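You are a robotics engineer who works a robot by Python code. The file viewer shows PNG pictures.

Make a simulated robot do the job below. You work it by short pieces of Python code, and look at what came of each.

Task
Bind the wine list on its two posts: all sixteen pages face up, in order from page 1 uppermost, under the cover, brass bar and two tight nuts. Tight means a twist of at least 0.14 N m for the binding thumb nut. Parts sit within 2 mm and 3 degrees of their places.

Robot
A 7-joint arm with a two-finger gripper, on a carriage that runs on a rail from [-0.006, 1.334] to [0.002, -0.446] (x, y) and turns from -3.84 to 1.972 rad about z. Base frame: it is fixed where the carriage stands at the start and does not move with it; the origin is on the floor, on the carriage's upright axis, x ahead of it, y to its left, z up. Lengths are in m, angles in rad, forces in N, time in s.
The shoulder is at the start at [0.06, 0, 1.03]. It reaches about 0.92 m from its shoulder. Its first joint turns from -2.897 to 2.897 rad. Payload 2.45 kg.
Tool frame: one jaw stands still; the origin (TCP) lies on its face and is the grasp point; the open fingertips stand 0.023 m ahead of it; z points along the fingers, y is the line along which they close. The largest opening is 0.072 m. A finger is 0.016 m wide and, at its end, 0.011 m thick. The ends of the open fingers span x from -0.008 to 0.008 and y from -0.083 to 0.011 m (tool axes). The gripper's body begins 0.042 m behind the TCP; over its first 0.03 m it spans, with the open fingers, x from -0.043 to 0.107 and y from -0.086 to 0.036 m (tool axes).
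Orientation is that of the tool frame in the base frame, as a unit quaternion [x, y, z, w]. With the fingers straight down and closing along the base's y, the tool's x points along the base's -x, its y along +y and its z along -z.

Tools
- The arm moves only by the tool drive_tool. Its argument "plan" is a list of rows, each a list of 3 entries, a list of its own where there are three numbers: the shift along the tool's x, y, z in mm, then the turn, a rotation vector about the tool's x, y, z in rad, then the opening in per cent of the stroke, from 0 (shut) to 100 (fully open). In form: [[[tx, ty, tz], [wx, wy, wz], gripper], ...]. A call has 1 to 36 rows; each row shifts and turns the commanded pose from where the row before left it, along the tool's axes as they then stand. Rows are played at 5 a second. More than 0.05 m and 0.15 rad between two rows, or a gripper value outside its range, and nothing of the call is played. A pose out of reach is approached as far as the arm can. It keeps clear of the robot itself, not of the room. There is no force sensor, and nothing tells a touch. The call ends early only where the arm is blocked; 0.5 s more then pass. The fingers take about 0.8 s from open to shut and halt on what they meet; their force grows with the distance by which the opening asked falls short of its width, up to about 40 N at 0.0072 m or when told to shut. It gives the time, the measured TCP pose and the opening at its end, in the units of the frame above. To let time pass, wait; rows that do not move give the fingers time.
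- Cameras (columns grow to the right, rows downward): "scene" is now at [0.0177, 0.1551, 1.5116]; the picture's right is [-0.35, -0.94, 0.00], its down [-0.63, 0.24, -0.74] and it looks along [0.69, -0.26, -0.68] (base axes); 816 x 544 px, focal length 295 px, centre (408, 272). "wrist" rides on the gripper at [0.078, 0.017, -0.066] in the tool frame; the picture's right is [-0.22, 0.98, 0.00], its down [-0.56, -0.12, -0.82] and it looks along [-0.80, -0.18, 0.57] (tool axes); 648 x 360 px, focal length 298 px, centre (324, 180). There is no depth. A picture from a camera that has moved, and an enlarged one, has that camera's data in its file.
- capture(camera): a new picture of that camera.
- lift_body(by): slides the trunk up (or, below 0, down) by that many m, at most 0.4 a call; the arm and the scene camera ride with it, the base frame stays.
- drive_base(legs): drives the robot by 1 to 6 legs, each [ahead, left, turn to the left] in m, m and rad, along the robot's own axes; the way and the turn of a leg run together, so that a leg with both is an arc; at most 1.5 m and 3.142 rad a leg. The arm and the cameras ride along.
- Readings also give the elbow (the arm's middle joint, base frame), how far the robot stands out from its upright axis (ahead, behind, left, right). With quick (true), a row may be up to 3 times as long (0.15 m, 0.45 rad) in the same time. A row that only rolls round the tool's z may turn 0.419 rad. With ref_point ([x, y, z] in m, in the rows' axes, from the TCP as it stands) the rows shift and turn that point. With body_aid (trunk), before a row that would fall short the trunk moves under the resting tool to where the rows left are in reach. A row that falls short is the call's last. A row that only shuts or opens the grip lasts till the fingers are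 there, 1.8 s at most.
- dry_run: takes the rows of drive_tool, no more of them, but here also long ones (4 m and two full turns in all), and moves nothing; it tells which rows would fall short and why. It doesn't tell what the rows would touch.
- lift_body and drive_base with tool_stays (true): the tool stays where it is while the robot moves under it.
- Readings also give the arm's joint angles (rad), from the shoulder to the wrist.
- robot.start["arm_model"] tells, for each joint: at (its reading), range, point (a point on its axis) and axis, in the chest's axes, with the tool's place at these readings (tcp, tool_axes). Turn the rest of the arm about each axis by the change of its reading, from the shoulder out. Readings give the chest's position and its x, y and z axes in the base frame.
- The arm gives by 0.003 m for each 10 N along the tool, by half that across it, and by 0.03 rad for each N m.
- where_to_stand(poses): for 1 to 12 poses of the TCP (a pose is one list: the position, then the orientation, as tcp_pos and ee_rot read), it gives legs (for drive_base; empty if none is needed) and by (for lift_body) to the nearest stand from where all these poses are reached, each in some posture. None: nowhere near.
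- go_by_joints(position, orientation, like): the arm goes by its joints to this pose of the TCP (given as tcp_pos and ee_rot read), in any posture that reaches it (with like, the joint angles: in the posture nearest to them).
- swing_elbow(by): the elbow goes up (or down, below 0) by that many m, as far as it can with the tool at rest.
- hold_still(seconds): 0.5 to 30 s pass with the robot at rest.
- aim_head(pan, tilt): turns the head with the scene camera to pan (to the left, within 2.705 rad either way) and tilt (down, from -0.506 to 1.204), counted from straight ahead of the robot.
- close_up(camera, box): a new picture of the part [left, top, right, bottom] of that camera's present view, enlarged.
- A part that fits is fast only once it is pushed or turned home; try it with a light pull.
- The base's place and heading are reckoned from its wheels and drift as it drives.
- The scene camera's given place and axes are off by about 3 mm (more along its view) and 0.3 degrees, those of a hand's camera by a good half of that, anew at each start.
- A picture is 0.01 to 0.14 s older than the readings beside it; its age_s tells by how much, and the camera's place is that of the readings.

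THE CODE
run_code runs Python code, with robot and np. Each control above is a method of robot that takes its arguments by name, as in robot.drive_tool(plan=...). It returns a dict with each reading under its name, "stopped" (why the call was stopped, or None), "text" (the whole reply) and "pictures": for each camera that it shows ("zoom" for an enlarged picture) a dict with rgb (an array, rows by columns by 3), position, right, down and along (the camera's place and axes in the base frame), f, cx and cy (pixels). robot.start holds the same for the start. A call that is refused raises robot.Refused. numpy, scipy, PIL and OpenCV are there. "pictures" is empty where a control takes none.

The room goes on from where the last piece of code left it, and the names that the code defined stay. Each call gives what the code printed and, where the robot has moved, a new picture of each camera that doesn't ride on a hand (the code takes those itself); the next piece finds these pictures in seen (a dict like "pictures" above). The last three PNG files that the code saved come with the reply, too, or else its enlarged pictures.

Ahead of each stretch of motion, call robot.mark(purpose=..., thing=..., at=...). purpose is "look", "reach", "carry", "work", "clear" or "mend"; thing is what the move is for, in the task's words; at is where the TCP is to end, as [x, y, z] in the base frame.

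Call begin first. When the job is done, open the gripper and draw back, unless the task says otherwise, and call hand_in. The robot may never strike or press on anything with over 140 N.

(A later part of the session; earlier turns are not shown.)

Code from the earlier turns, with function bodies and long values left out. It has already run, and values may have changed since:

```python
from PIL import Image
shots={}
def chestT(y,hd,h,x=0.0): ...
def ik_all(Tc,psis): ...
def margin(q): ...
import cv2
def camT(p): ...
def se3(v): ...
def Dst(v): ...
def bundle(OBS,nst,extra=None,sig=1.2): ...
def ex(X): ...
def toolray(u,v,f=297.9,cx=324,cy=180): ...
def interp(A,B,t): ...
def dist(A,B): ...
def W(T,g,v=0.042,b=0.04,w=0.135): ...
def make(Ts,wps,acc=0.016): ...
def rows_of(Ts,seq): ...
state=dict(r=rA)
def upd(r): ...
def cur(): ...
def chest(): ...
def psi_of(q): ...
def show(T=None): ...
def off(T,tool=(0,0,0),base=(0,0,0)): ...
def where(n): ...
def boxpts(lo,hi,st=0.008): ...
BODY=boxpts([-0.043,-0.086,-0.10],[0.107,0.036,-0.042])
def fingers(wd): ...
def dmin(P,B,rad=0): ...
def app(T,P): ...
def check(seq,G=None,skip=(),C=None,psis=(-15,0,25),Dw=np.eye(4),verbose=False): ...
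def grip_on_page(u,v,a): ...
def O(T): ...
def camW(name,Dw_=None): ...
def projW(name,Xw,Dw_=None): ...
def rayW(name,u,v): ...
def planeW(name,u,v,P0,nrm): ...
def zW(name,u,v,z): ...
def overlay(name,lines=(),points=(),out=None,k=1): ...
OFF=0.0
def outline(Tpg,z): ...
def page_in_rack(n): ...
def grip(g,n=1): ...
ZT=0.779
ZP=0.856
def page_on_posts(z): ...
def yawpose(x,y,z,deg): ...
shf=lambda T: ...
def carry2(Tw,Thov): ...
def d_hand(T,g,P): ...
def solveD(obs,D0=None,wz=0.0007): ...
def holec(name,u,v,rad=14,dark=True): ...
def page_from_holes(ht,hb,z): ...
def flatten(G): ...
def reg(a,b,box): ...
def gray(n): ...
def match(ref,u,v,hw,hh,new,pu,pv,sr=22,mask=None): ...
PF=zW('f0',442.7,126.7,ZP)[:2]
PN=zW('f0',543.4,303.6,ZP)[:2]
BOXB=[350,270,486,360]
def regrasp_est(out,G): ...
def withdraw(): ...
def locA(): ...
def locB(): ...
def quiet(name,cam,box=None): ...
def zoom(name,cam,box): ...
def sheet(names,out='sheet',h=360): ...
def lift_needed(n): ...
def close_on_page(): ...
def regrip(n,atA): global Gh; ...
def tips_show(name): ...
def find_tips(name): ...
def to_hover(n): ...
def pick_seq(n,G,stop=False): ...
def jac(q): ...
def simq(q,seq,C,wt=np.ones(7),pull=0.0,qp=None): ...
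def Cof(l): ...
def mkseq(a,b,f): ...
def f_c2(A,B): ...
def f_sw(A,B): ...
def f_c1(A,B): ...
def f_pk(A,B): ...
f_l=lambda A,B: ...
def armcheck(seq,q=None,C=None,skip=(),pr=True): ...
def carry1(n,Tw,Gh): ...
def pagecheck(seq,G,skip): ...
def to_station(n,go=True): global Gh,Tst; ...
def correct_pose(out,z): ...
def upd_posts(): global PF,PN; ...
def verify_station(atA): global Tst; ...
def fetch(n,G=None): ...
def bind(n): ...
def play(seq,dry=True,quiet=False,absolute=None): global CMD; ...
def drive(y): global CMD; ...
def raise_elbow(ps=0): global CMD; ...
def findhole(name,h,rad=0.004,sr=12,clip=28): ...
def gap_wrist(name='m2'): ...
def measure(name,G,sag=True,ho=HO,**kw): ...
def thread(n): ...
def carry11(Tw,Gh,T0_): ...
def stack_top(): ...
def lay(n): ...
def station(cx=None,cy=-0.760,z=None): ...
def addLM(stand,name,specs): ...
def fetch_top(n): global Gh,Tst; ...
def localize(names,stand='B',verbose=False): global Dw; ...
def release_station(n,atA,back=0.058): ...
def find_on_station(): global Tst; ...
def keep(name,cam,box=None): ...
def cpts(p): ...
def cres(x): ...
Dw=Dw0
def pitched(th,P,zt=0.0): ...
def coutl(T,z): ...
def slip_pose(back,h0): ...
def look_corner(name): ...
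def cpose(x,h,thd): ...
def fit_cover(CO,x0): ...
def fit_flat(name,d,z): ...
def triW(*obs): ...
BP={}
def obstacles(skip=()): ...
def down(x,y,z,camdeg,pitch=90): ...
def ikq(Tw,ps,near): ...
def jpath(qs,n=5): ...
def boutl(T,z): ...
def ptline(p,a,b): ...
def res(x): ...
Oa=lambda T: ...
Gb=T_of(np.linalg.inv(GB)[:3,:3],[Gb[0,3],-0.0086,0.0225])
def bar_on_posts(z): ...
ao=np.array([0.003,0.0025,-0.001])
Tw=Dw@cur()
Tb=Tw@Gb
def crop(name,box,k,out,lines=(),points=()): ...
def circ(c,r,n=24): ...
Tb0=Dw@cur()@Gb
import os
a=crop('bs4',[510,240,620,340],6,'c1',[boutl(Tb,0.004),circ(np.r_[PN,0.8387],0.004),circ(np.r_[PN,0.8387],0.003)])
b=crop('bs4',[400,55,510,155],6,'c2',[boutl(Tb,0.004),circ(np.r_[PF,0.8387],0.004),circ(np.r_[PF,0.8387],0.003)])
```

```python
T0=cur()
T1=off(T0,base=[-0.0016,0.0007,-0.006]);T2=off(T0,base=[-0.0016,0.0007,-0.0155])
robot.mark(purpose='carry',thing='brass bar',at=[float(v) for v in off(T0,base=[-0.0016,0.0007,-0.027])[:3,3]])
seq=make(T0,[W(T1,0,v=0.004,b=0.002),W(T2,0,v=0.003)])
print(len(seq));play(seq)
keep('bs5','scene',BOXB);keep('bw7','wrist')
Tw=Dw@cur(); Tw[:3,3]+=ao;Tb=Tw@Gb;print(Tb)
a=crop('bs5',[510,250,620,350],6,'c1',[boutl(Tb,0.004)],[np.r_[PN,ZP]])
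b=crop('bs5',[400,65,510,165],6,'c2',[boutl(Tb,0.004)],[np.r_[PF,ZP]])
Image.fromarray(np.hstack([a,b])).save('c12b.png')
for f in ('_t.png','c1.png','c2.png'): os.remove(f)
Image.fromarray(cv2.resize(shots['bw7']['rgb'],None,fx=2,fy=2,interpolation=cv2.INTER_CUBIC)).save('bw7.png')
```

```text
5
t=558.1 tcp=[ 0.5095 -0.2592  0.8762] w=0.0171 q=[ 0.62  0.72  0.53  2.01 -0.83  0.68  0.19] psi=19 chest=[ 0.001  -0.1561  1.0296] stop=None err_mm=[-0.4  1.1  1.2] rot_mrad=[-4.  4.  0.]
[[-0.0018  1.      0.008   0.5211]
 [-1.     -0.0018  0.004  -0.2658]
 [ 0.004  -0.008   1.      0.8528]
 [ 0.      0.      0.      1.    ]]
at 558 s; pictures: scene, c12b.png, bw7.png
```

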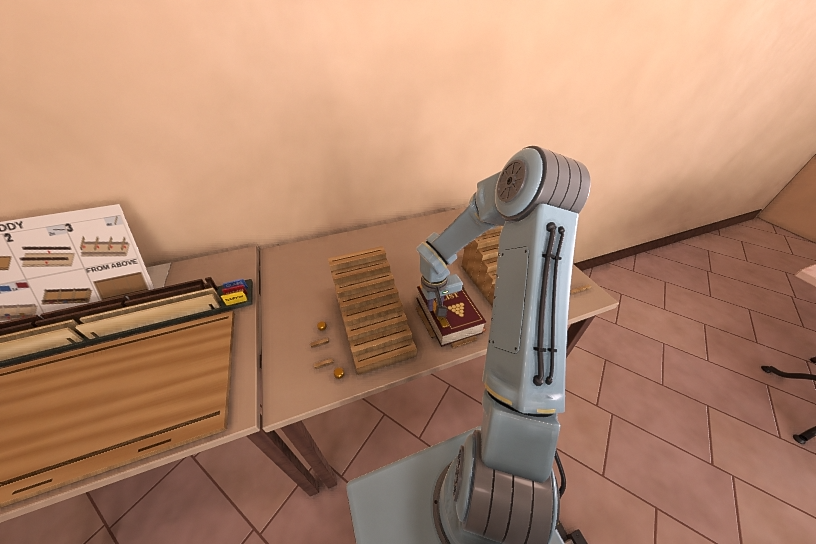

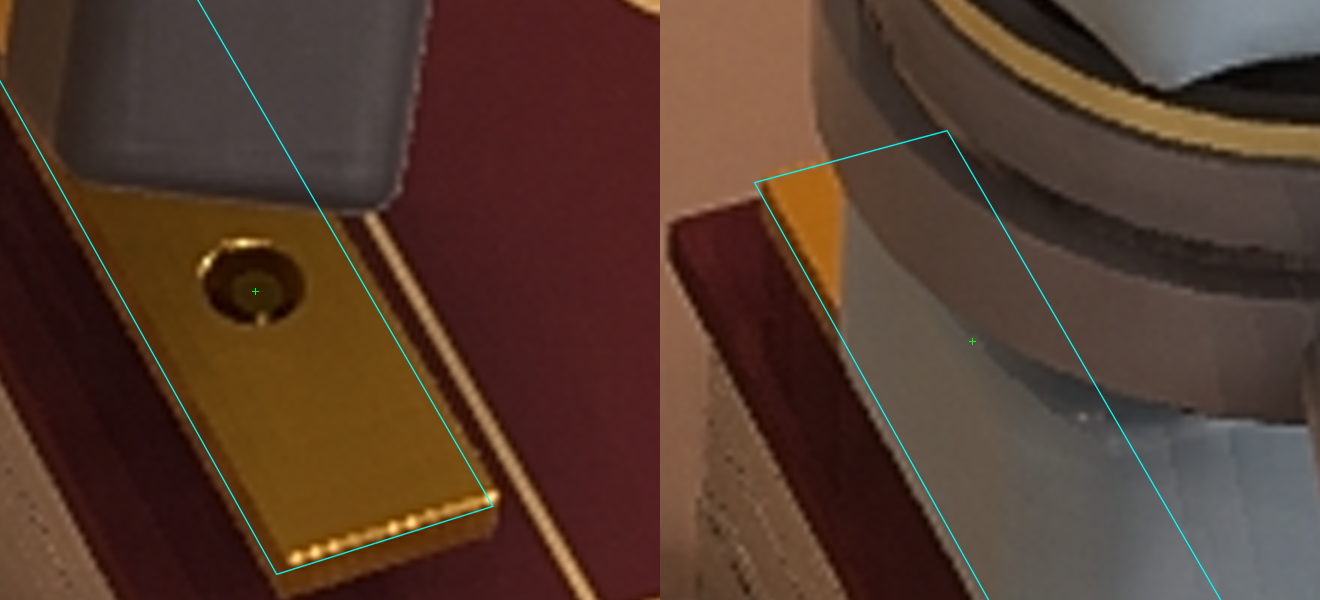

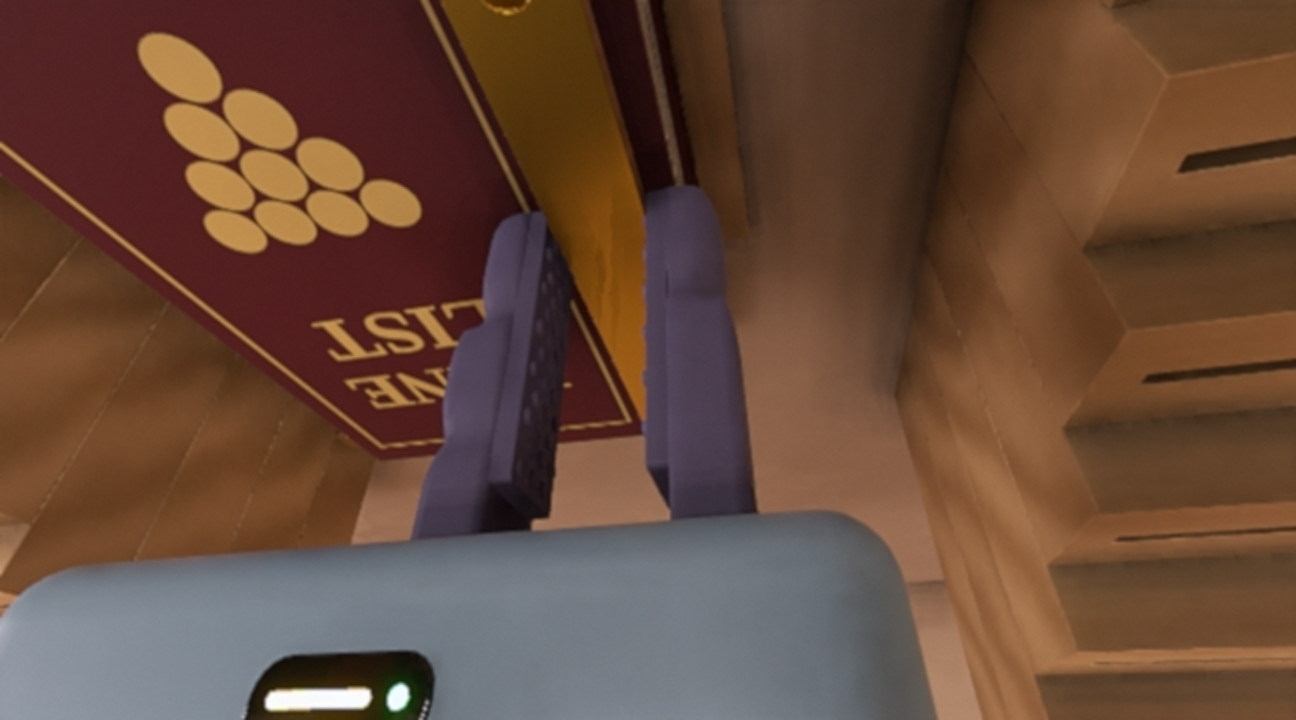

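```python
T0=cur()
T1=off(T0,base=[0.0,0.0,-0.0130])
seq=make(T0,[W(T1,0,v=0.004)])
print(len(seq));play(seq)
keep('bs6','scene',BOXB);keep('bw8','wrist')
Tw=Dw@cur(); Tw[:3,3]+=ao;Tb=Tw@Gb;print(Tb)
a=crop('bs6',[500,265,610,365],6,'c1',[boutl(bar_on_posts(0.8387),0.004)],[np.r_[PN,ZP]])
b=crop('bs6',[390,80,500,180],6,'c2',[boutl(bar_on_posts(0.8387),0.004)],[np.r_[PF,ZP]])
Image.fromarray(np.hstack([a,b])).save('c12b.png')
for f in ('_t.png','c1.png','c2.png'): os.remove(f)
Image.fromarray(cv2.resize(shots['bw8']['rgb'],None,fx=2,fy=2,interpolation=cv2.INTER_CUBIC)).save('bw7.png')
```

```text
4
t=559.1 tcp=[ 0.509  -0.2593  0.8663] w=0.0171 q=[ 0.6   0.74  0.5   2.01 -0.84  0.65  0.22] psi=19 chest=[ 0.0006 -0.1561  1.0298] stop=None err_mm=[-0.5 -0.1  3.1] rot_mrad=[ -2. -10.   0.]
[[-0.0018  1.     -0.002   0.5208]
 [-1.     -0.0018  0.006  -0.266 ]
 [ 0.006   0.002   1.      0.843 ]
 [ 0.      0.      0.      1.    ]]
at 559 s; pictures: scene, c12b.png, bw7.png
```

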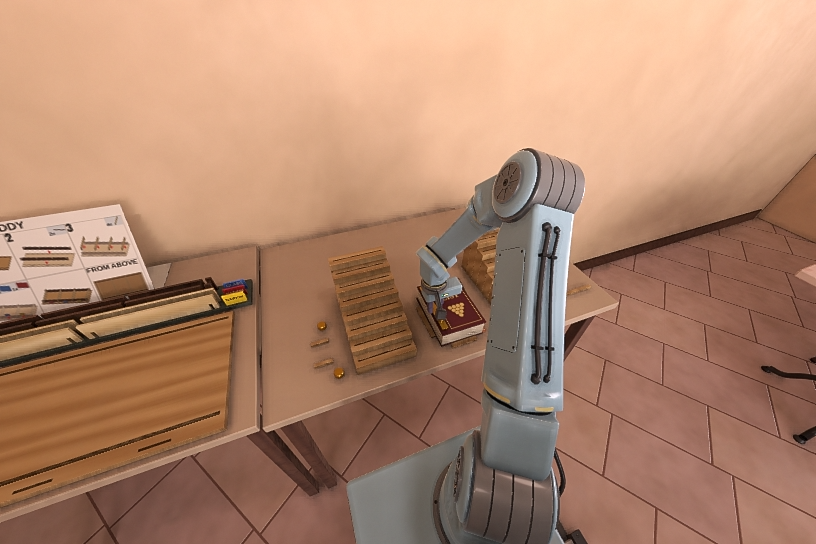

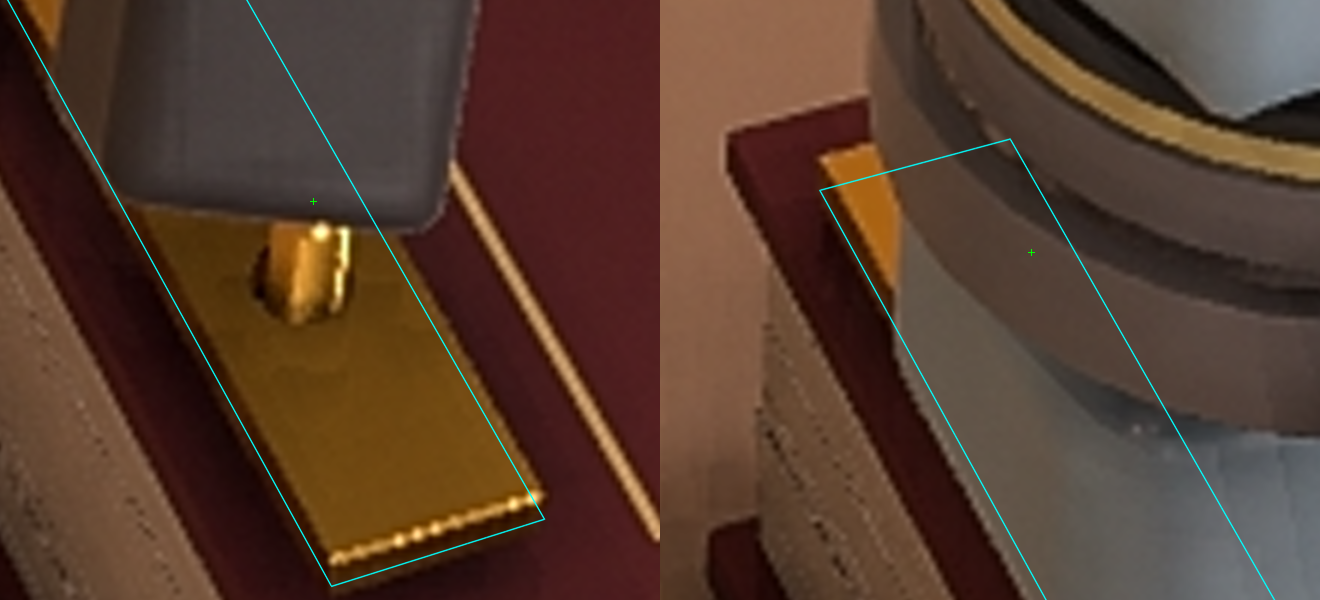

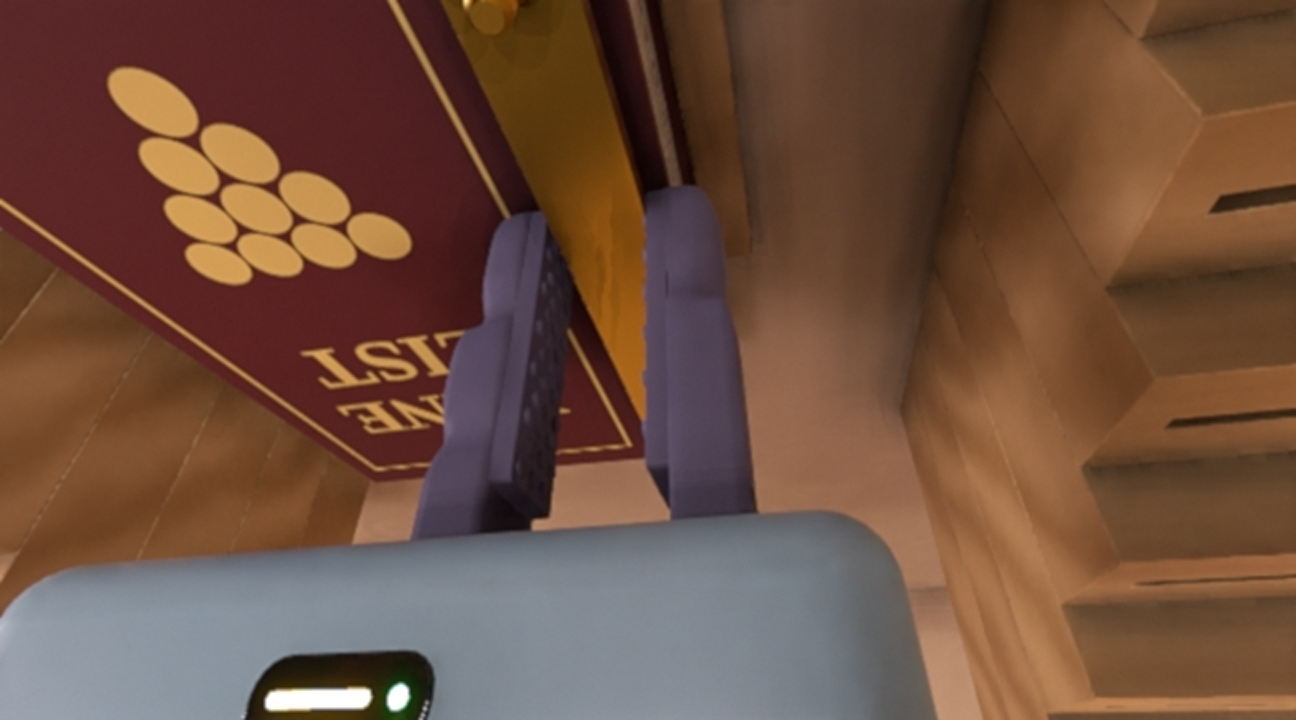

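```python
a=crop('bs6',[440,190,600,350],5,'c1')
Image.fromarray(a).save('c12b.png')
keep('bw9','wrist',[216,50,432,170])
Image.fromarray(shots['bw9']['rgb']).save('bw9.png')
for f in ('_t.png','c1.png'): os.remove(f)
print(state['r']['text'])
```

```text
time_s: 559.1
tcp_pos: [0.509, -0.2593, 0.8663]
ee_rot: [0.001, 1.0, -0.003, 0.001]
gripper_width: 0.0171
joint angles: [0.602, 0.738, 0.503, 2.014, -0.841, 0.646, 0.222]
elbow: [0.3158, -0.3096, 1.3061]
joints allow a turn about the tool's z of: [5.585, -3.491]
trunk travel left (down, up): [-0.513, 0.077]
robot x, y, heading: [-0.0029, -0.1526, 0.002]
stands out: [0.568, 0.228, 1.7, 0.501]
chest position: [0.0006, -0.1561, 1.0298]
chest axes: [[1.0, 0.0027, 0.0003], [-0.0027, 1.0, 0.0001], [-0.0003, -0.0001, 1.0]]
head pan, tilt: [-0.363, 0.744]
at 559 s; pictures: c12b.png, bw9.png
```

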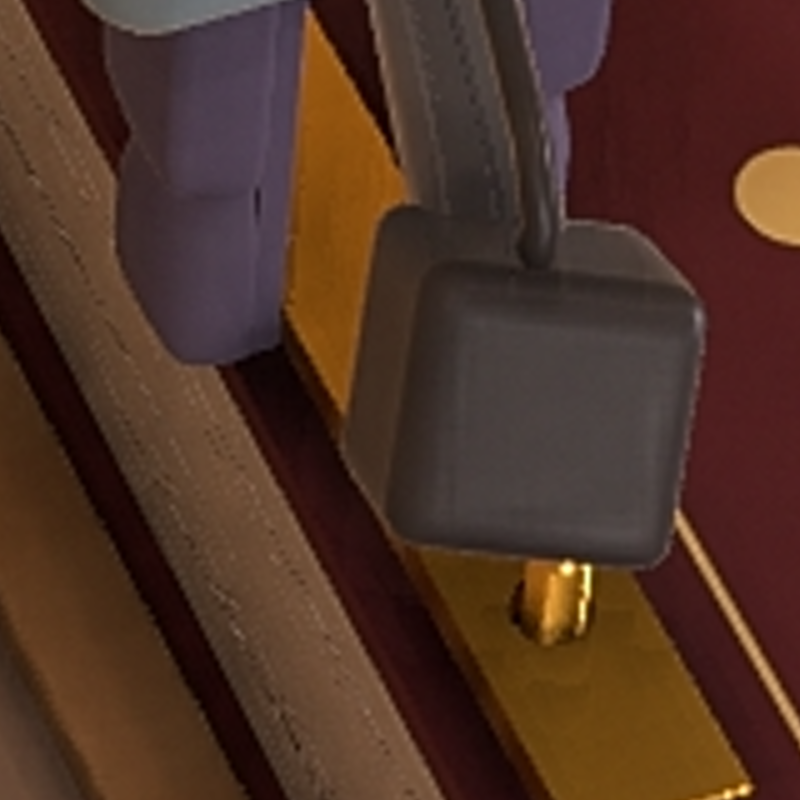

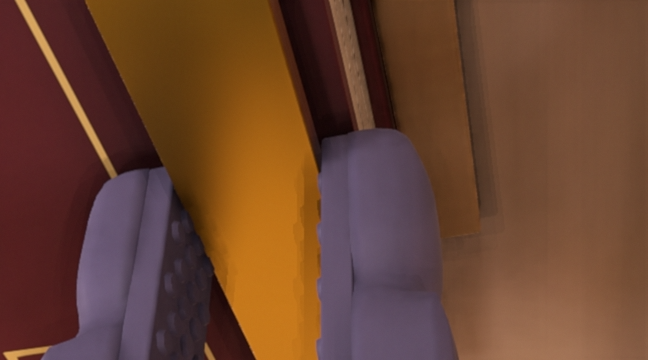

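```python
keep('ns0','scene',[280,305,416,395])
Image.fromarray(shots['ns0']['rgb']).save('ns0.png')
ims=[]
for k in ('nutF','nutN'):
    u,v=projW('ns0',BP[k]);print(k,u,v)
    bx=[int(u)-50,int(v)-40,int(u)+50,int(v)+60]
    ims.append(crop('ns0',bx,6,'c1',[circ(BP[k],0.013)],[BP[k]]))
Image.fromarray(np.hstack(ims)).save('c12b.png')
for f in ('_t.png','c1.png'): os.remove(f)
print([k for k in shots.keys()][-40:])
```

```text
nutF 249.26637689921142 118.26224754176116
nutN 351.72671895240404 398.8112859203171
['cs3', 'cw3', 'cw4', 'cw5', 'cs5', 'cw6', 'cs6', 'cw7', 'cs7', 'cw8', 'cs8', 'cw9', 'cw10', 'cs10', 'cs11', 'cw11', 'm5', 'br0', 's2', 'br1', 'br2', 'fB3', 'bw0', 'bs0', 'bw1', 'bs1', 'bw2', 'bw3', 'bs2', 'bw4', 'bs3', 'bs4', 'bw5', 'bw6', 'bs5', 'bw7', 'bs6', 'bw8', 'bw9', 'ns0']
at 559 s; pictures: ns0.png, c12b.png
```

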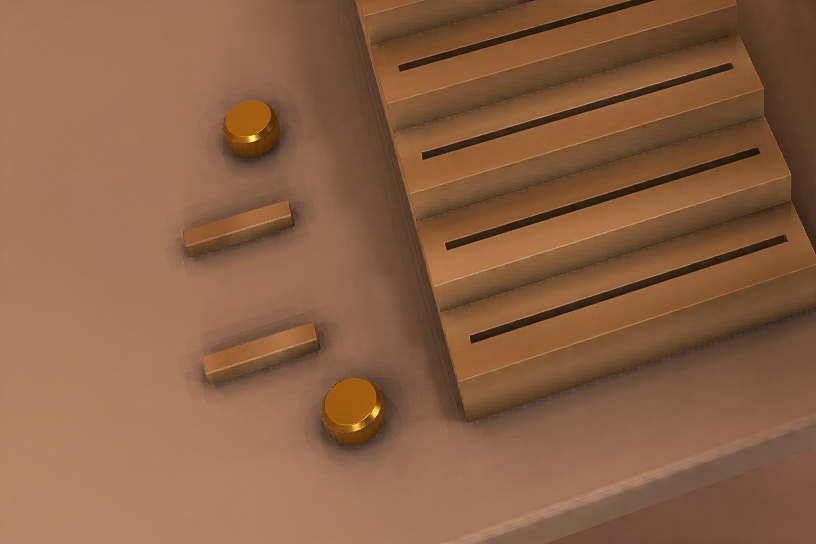

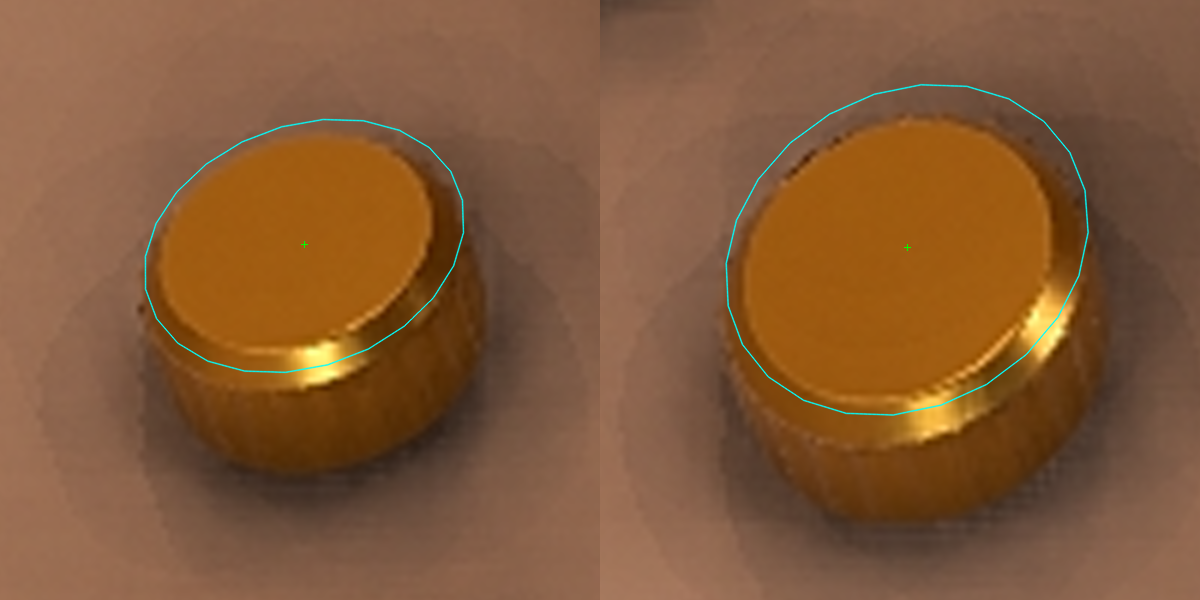

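```python
from scipy.optimize import least_squares
from scipy.spatial import ConvexHull
def nutmask(name,u,v,R=45,thr=0.30):
    im=cv2.GaussianBlur(shots[name]['rgb'].astype(np.float32),(0,0),0.7)
    m=(im[...,2]/(im[...,0]+1)<thr).astype(np.uint8)
    n,l=cv2.connectedComponents(m);m=(l==l[int(v),int(u)]).astype(np.uint8)
    c=max(cv2.findContours(m,cv2.RETR_EXTERNAL,cv2.CHAIN_APPROX_NONE)[0],key=len)[:,0].astype(float)
    return c
def topmask(name,u,v,tol=14):
    im=cv2.GaussianBlur(shots[name]['rgb'].astype(np.float32),(0,0),0.6)
    m=(np.abs(im-im[int(v),int(u)]).max(-1)<tol).astype(np.uint8)
    m=cv2.morphologyEx(m,cv2.MORPH_OPEN,np.ones((5,5),np.uint8))
    n,l=cv2.connectedComponents(m);m=(l==l[int(v),int(u)]).astype(np.uint8)
    return max(cv2.findContours(m,cv2.RETR_EXTERNAL,cv2.CHAIN_APPROX_NONE)[0],key=len)[:,0].astype(float)
def supp(P,n=24):
    th=np.linspace(0,2*np.pi,n,endpoint=False);return (P@np.array([np.cos(th),np.sin(th)])).max(0)
def nutpts(c,zb,ro,rt,h,ch):
    return np.concatenate([circ([c[0],c[1],zb+h],rt,72),circ([c[0],c[1],zb+h-ch],ro,72),circ([c[0],c[1],zb],ro,72)])
obsN={}
for k in ('nutF','nutN'):
    u,v=projW('ns0',BP[k]);obsN[k]=(supp(nutmask('ns0',u,v))+0.5,supp(topmask('ns0',u,v))+1.0)
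def res(x):
    r=[]
    for i,k in enumerate(('nutF','nutN')):
        c=x[2*i:2*i+2];ro,rt,h=x[4:7]
        r+=list(supp(projW('ns0',nutpts(c,ZT,ro,rt,h,ro-rt)))-obsN[k][0])
        r+=list(supp(projW('ns0',circ([c[0],c[1],ZT+h],rt,72)))-obsN[k][1])
    return np.array(r)
s=least_squares(res,[0.61,0.054,0.443,0.034,0.013,0.011,0.016],x_scale=0.001,loss='soft_l1');print(s.x,np.abs(s.fun).max(),s.fun.round(1))
NUT={'F':s.x[0:2],'N':s.x[2:4]};RO,RT,HN=s.x[4:7]
ims=[]
for k in 'FN':
    c=NUT[k];u,v=projW('ns0',np.r_[c,ZT+HN]);bx=[int(u)-50,int(v)-40,int(u)+50,int(v)+60]
    ims.append(crop('ns0',bx,6,'c1',[circ(np.r_[c,ZT+HN],RT),circ(np.r_[c,ZT+HN-(RO-RT)],RO),circ(np.r_[c,ZT],RO)]))
Image.fromarray(np.hstack(ims)).save('c12b.png')
for f in ('_t.png','c1.png'): os.remove(f)
```

```text
[0.6134 0.055  0.4435 0.0353 0.0127 0.0112 0.0145] 1.2765182081803914 [ 0.7 -0.1  0.1  0.2 -0.4 -0.   0.2  0.   0.2  0.  -0.2 -0.5  0.1  0.4  0.6  0.7 -0.2 -0.3  0.6  0.2  0.1  0.4 -0.4 -1.   0.7  0.1  0.1  0.  -0.2
  0.3  0.8 -0.5 -0.3  0.4 -0.2 -0.1  0.1 -0.3 -0.3  0.2 -0.3 -0.2  0.6 -0.3 -0.4 -0.1 -0.3 -0.1  0.2  0.  -0.1 -0.1 -0.2 -0.1  0.3 -0.4 -0.2  0.4
 -0.1 -0.6  0.2  0.5  0.3  0.5  0.2  0.5  0.2  0.6  0.7  0.  -0.6 -1.2  0.3 -0.7 -0.1  1.   1.   0.6  1.3 -0.4 -0.6 -0.1 -0.2 -0.3 -0.2 -0.5 -0.4
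 -0.  -0.2 -0.   0.3 -0.3 -0.4 -0.4 -0.2 -0.2]
at 559 s; pictures: c12b.png
```

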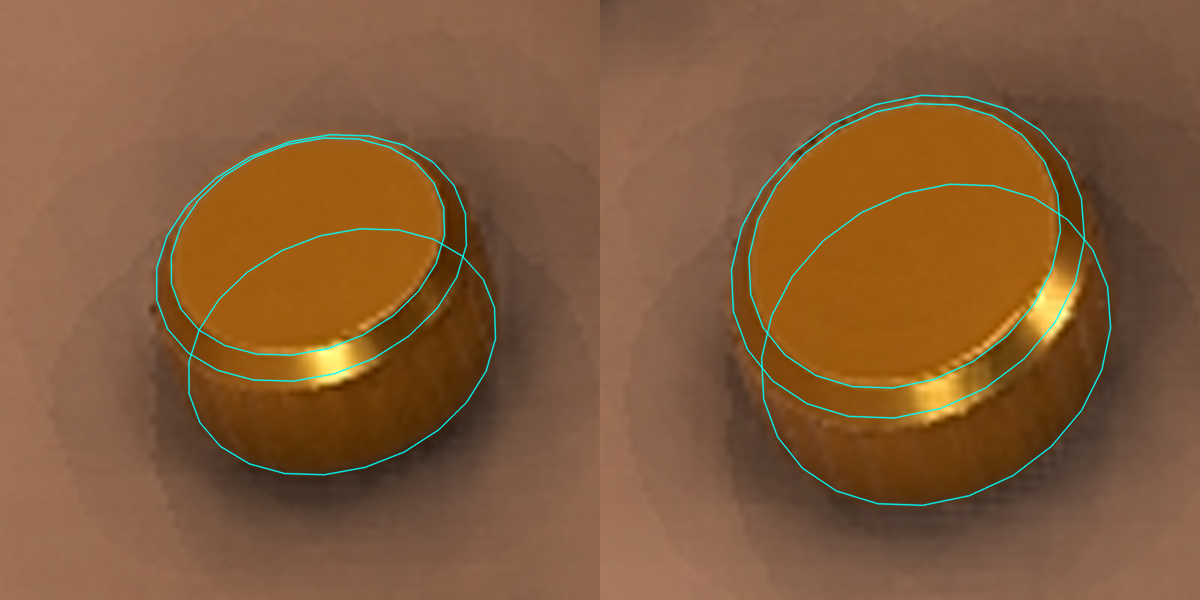

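```python
RN=0.013;HN=0.0155
NUT={'F':np.array([0.6125,0.055]),'N':np.array([0.443,0.0353])}
def at_axis(c,z,th,yo=-0.0128,xo=0.0):
    """fingers down, tool point (xo,yo) on the vertical through c; TCP height z"""
    T=down(c[0],c[1],z,th);return off(T,tool=[-xo,-yo,0])
T0=cur()
Th=Oa(at_axis(NUT['N'],0.835,268,yo=-0.017))
w1=off(T0,base=[0,0.002,0.035])
w2=Oa(down(0.485,-0.20,0.93,200));w3=Oa(down(0.435,-0.01,0.905,262))
w4=off(Th,base=[0,0,0.035])
seq=make(T0,[W(w1,36,v=0.02,b=0.012),W(w2,44,b=0.04),W(w3,50,b=0.03),W(w4,50,b=0.015),W(Th,50,v=0.025)])
check(seq,Dw=Dw,psis=(20,),skip=('stack',));d,Q=armcheck(seq);print(Q[-1])
sq=[(Oa(at_axis(NUT['N'],z,268,yo=-0.017)),50) for z in (0.83,0.82,0.807)]
check(sq,Dw=Dw,psis=(20,))
for T,g in seq: print(T[:3,3].round(3),g,end=' | ')
```

```text
17 rows {'body': (0.027, 'stepL2', 16), 'fingers': (0.0247, 'blk1', 16), 'wrist': (0.0811, 'stepL2', 16), 'joint': (0.3517, None, 11), 'arm': (0.1277, 'stepL2', 16)}
arm {'upper': (0.335, 'stack', 16), 'elbow': (0.357, 'stepL5', 16), 'fore': (0.136, 'stepL2', 16), 'wrist': (0.078, 'stepL2', 16)} joint margin 0.35 psi 19 -> 28
[ 0.0616  0.8263  0.7055  2.1859 -1.2865  0.6475 -0.1847]
3 rows {'body': (0.0, 'stepL2', 2), 'fingers': (0.0058, 'blk1', 2), 'wrist': (0.0581, 'stepL1', 2), 'joint': (0.3806, None, 0), 'arm': (0.1034, 'stepL2', 2)}
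[ 0.509 -0.259  0.879] 36 | [ 0.509 -0.256  0.898] 36 | [ 0.502 -0.243  0.909] 44 | [ 0.493 -0.224  0.919] 44 | [ 0.484 -0.203  0.927] 44 | [ 0.477 -0.181  0.928] 50 | [ 0.472 -0.159  0.925] 50 | [ 0.466 -0.136  0.922] 50 | [ 0.46  -0.114  0.919] 50 | [ 0.454 -0.091  0.916] 50 | [ 0.448 -0.069  0.913] 50 | [ 0.442 -0.046  0.91 ] 50 | [ 0.436 -0.023  0.907] 50 | [0.429 0.008 0.89 ] 50 | [0.425 0.031 0.869] 50 | [0.424 0.034 0.847] 50 | [0.424 0.034 0.836] 50 |
at 559 s; pictures: none, as the robot has not moved
```

```python
print(BODY.min(0),BODY.max(0),len(BODY)); print({k:np.round(v,3).tolist() for k,v in obstacles().items() if 'L' in k})
B=obstacles()
for k in 'NF':
    print(k)
    for th in range(0,360,15):
        T=at_axis(NUT[k],0.807,th,yo=-0.016)
        a=dmin(app(T,BODY),B);b=dmin(app(T,fingers(0.034)),B)
        print(th,round(a[0],3),a[1],round(b[0],3),b[1],end=' | ')
    print()
```

```text
[-0.043 -0.086 -0.1  ] [ 0.107  0.036 -0.042] 1004
{'stepL0': [[0.426, -0.182, 0.779], [0.462, -0.01, 0.811]], 'stepL1': [[0.462, -0.182, 0.779], [0.498, -0.01, 0.831]], 'stepL2': [[0.498, -0.182, 0.779], [0.534, -0.01, 0.851]], 'stepL3': [[0.534, -0.182, 0.779], [0.57, -0.01, 0.871]], 'stepL4': [[0.57, -0.182, 0.779], [0.606, -0.01, 0.891]], 'stepL5': [[0.606, -0.182, 0.779], [0.642, -0.01, 0.911]], 'stepL6': [[0.642, -0.182, 0.779], [0.678, -0.01, 0.931]], 'stepL7': [[0.678, -0.182, 0.779], [0.714, -0.01, 0.951]]}
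N
0 0.0 stepL2 0.005 table | 15 0.006 stepL2 0.005 table | 30 0.015 stepL2 0.005 table | 45 0.018 stepL1 0.005 table | 60 0.018 stepL1 0.005 table | 75 0.013 stepL2 0.005 table | 90 0.004 stepL2 0.005 table | 105 0.015 stepL2 0.005 table | 120 0.019 stepL1 0.005 table | 135 0.018 stepL1 0.005 table | 150 0.018 stepL1 0.005 table | 165 0.018 stepL1 0.005 table | 180 0.012 stepL2 0.005 table | 195 0.0 stepL2 0.005 table | 210 0.0 stepL2 0.005 table | 225 0.002 stepL2 0.005 table | 240 0.002 stepL2 0.005 table | 255 0.0 stepL2 0.005 table | 270 0.0 stepL2 0.004 blk1 | 285 0.0 stepL2 0.004 blk1 | 300 0.0 stepL2 0.005 blk1 | 315 0.0 stepL2 0.005 table | 330 0.0 stepL2 0.005 table | 345 0.0 stepL2 0.005 table | 
F
0 0.013 stepL3 0.005 table | 15 0.003 stepL4 0.005 table | 30 0.0 stepL4 0.005 table | 45 0.0 stepL5 0.005 table | 60 0.002 stepL5 0.005 table | 75 0.01 stepL6 0.005 table | 90 0.022 stepL4 0.005 table | 105 0.005 stepL3 0.005 table | 120 0.0 stepL3 0.005 table | 135 0.0 stepL4 0.005 table | 150 0.0 stepL4 0.005 table | 165 0.0 stepL4 0.005 table | 180 0.0 stepL2 0.005 table | 195 0.0 stepL2 0.005 table | 210 0.0 stepL2 0.005 table | 225 0.0 stepL2 0.005 table | 240 0.0 stepL2 0.005 table | 255 0.0 stepL3 0.005 table | 270 0.0 stepL3 0.005 table | 285 0.0 stepL4 0.005 table | 300 0.0 stepL4 0.005 table | 315 0.0 stepL4 0.005 table | 330 0.0 stepL5 0.005 table | 345 0.0 stepL6 0.005 table |
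at 559 s; pictures: none, as the robot has not moved
```

```python
BODY0=BODY.copy()
def bx(lo,hi,s=0.008):
    g=[np.linspace(a,b,max(2,int(np.ceil((b-a)/s))+1)) for a,b in zip(lo,hi)];return np.stack(np.meshgrid(*g),-1).reshape(-1,3)
BODY=np.concatenate([bx([-0.026,-0.086,-0.08],[0.026,0.027,-0.042]),bx([-0.043,-0.02,-0.08],[0,0.02,-0.042]),bx([0.06,-0.004,-0.105],[0.107,0.036,-0.042]),bx([0.02,-0.004,-0.11],[0.07,0.03,-0.06]),
   np.concatenate([circ([0,0,-z],0.042,32) for z in (0.07,0.085,0.1,0.12)])])
T0=cur()
Th=Oa(at_axis(NUT['N'],0.835,268,yo=-0.017))
w1=off(T0,base=[0,0.002,0.035])
w2=Oa(down(0.485,-0.20,0.925,200));w3=Oa(down(0.435,-0.01,0.895,262))
w4=off(Th,base=[0,0,0.03])
seq=make(T0,[W(w1,36,v=0.02,b=0.012),W(w2,44,b=0.04),W(w3,48,b=0.03),W(w4,48,b=0.015),W(Th,48,v=0.025)])
check(seq[1:],Dw=Dw,psis=(20,));check([(Oa(at_axis(NUT['N'],0.807,268,yo=-0.017)),48)],Dw=Dw,psis=(20,))
robot.mark(purpose='clear',thing='brass bar',at=[float(v) for v in w1[:3,3]])
grip(36)
keep('bw10','wrist');keep('bs7','scene',BOXB)
a=crop('bs7',[500,265,610,365],6,'c1',[boutl(bar_on_posts(0.8387),0.004)],[np.r_[PN,ZP]])
b=crop('bs7',[390,80,500,180],6,'c2',[boutl(bar_on_posts(0.8387),0.004)],[np.r_[PF,ZP]])
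Image.fromarray(np.hstack([a,b])).save('c12b.png')
for f in ('_t.png','c1.png','c2.png'): os.remove(f)
Image.fromarray(cv2.resize(shots['bw10']['rgb'],None,fx=2,fy=2,interpolation=cv2.INTER_CUBIC)).save('bw7.png')
```

```text
15 rows {'body': (0.0304, 'stepL3', 14), 'fingers': (0.0232, 'stepL2', 11), 'wrist': (0.0811, 'stepL2', 14), 'joint': (0.3478, None, 9), 'arm': (0.1277, 'stepL2', 14)}
1 rows {'body': (0.0142, 'stepL2', 0), 'fingers': (0.006, 'table', 0), 'wrist': (0.0581, 'stepL1', 0), 'joint': (0.386, None, 0), 'arm': (0.1034, 'stepL2', 0)}
t=559.7 tcp=[ 0.5083 -0.2581  0.863 ] w=0.0258 q=[ 0.6   0.74  0.5   2.01 -0.84  0.65  0.22] psi=19 chest=[ 0.0008 -0.156   1.0295] stop=None
at 560 s; pictures: scene, c12b.png, bw7.png
```

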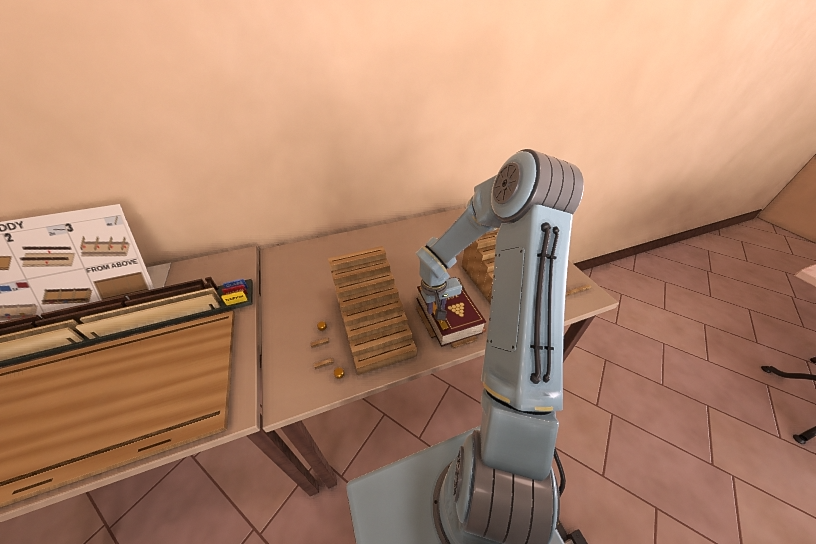

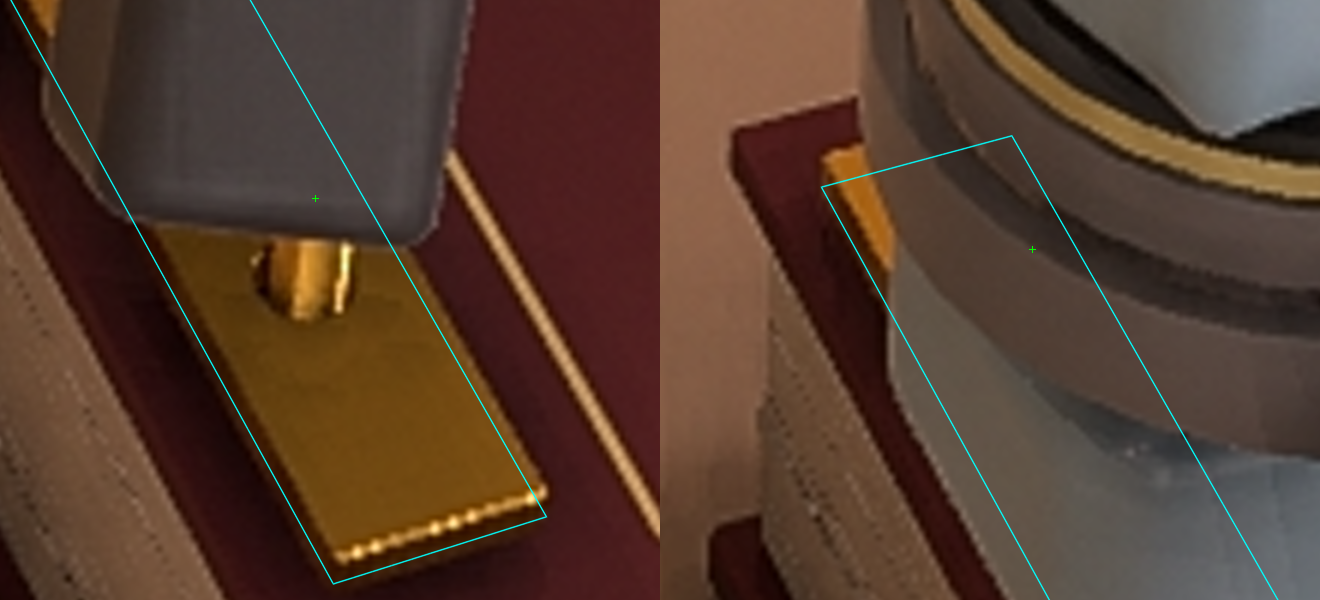

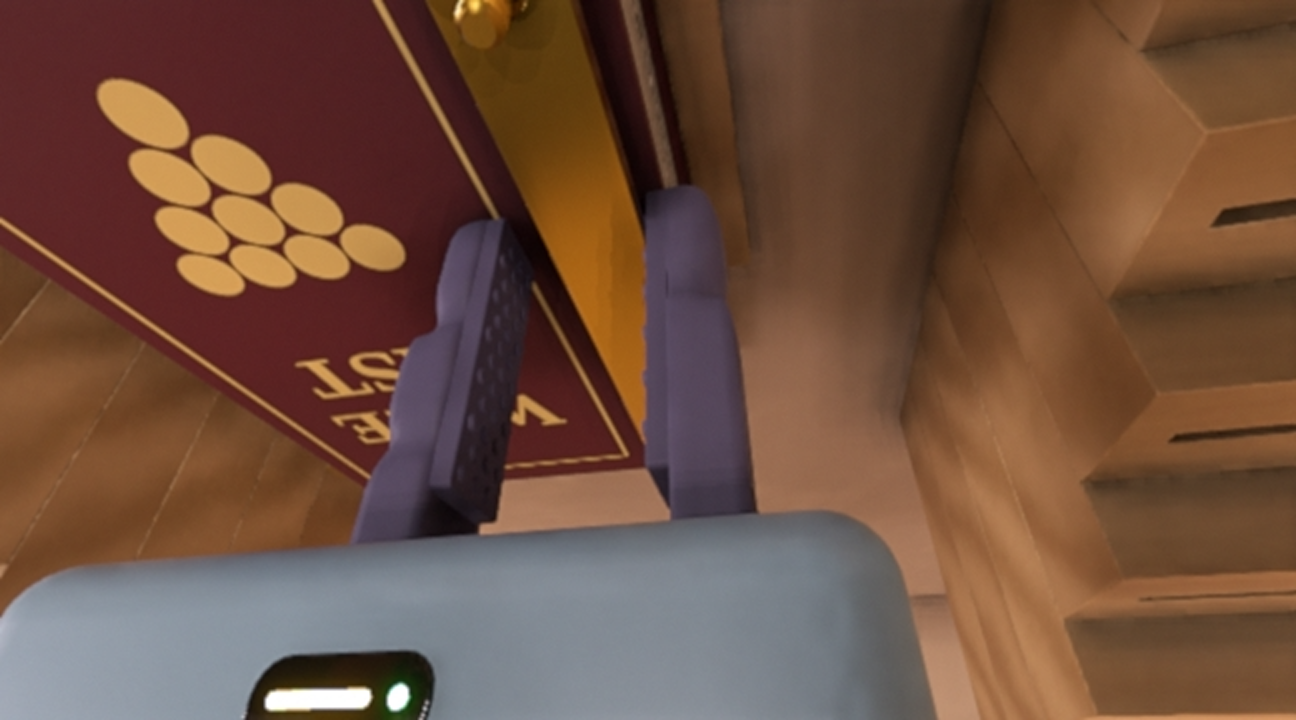

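```python
keep('bw11','wrist',[190,0,406,120])
Image.fromarray(shots['bw11']['rgb']).save('bw11.png')
a=crop('bs7',[440,190,620,370],5,'c1')
a=np.clip((a/255.)**0.6*255,0,255).astype(np.uint8)
Image.fromarray(a).save('c12b.png')
for f in ('_t.png','c1.png'): os.remove(f)
Image.fromarray(shots['bs7']['rgb']).save('bs7.png')
```

```text
at 560 s; pictures: bw11.png, c12b.png, bs7.png
```

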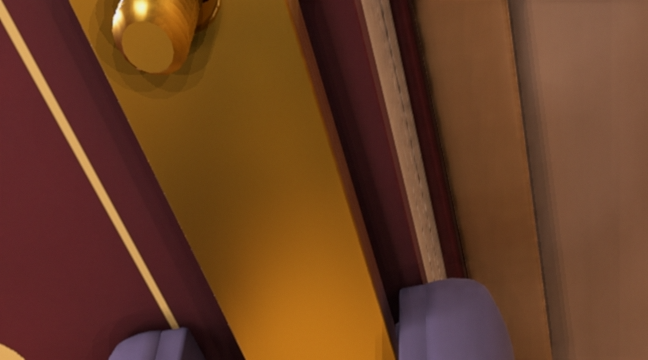

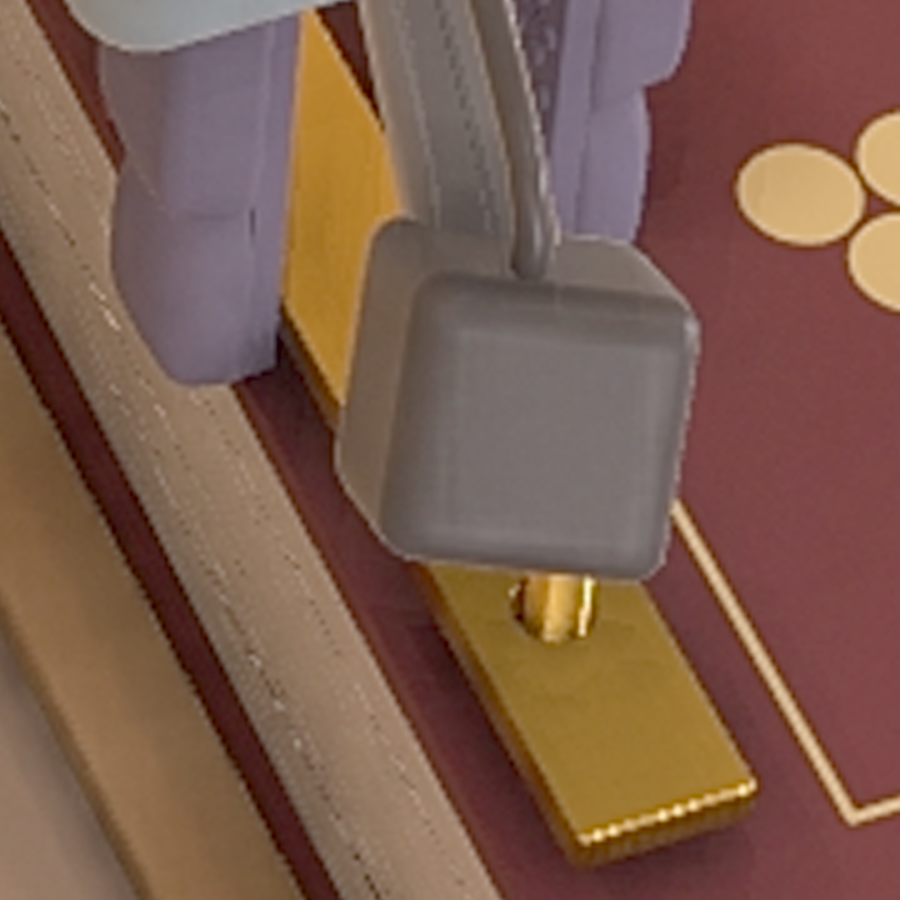

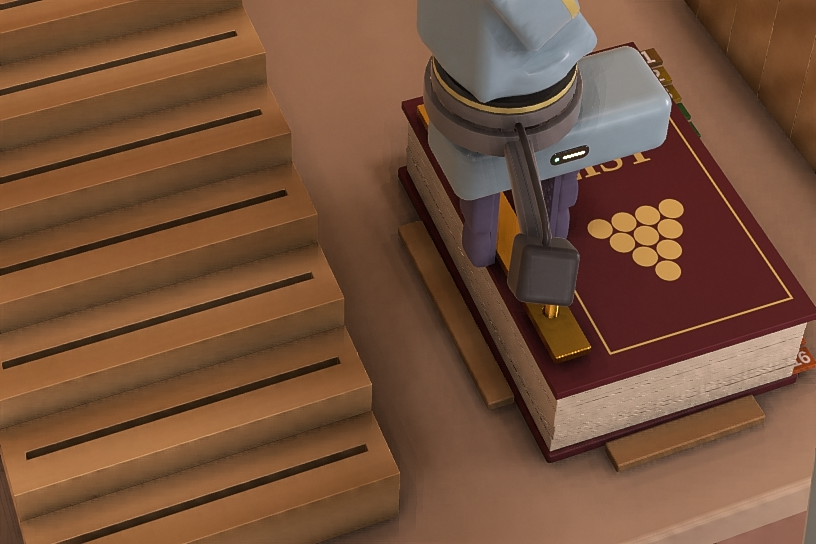

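```python
T0=cur()
Th=Oa(at_axis(NUT['N'],0.835,268,yo=-0.017))
w1=off(T0,base=[0,0.0015,0.04])
w2=Oa(down(0.485,-0.20,0.925,200));w3=Oa(down(0.435,-0.01,0.895,262))
w4=off(Th,base=[0,0,0.03])
seq=make(T0,[W(w1,36,v=0.02,b=0.012),W(w2,44,b=0.04),W(w3,48,b=0.03),W(w4,48,b=0.015),W(Th,48,v=0.025)])
check(seq[1:],Dw=Dw,psis=(20,))
robot.mark(purpose='reach',thing='nut',at=[float(v) for v in Oa(at_axis(NUT['N'],0.807,268,yo=-0.0155))[:3,3]])
play(seq)
locB();keep('bs8','scene',BOXB);keep('ns1','scene',[280,305,416,395]);keep('nw1','wrist')
def nutlines(c,zb): return [circ(np.r_[c,zb+HN],0.011),circ(np.r_[c,zb+HN-0.002],RN),circ(np.r_[c,zb],RN)]
def toollines(T,wd):
    L=[]
    for y0,y1 in ((0,0.011),(-wd,-wd-0.011)):
        L.append(app(T,[[-.008,y0,.023],[.008,y0,.023],[.008,y1,.023],[-.008,y1,.023],[-.008,y0,.023]]))
        L.append(app(T,[[-.008,y0,.023],[-.008,y0,0],[.008,y0,0],[.008,y0,.023]]))
    return L
def Twa(): return off(Dw@cur(),base=ao)
overlay('nw1',nutlines(NUT['N'],ZT),out='nw1o',k=2)
overlay('ns1',nutlines(NUT['N'],ZT)+toollines(Twa(),state['r']['gripper_width']),out='ns1o')
Image.fromarray(shots['bs8']['rgb']).save('bs8.png')
```

```text
16 rows {'body': (0.0304, 'stepL3', 15), 'fingers': (0.0229, 'stepL2', 12), 'wrist': (0.0811, 'stepL2', 15), 'joint': (0.3468, None, 10), 'arm': (0.1277, 'stepL2', 15)}
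t=563.5 tcp=[0.4239 0.0339 0.8371] w=0.0338 q=[ 0.06  0.82  0.71  2.19 -1.29  0.65 -0.18] psi=29 chest=[ 0.0009 -0.156   1.0296] stop=None err_mm=[-0.1  0.1  1.2] rot_mrad=[-1.4  1.4 -1.7]
loc n=7 D=[-0.95 -0.42  0.17  0.15] maxres=0.37
at 564 s; pictures: scene, nw1o.png, ns1o.png, bs8.png
```

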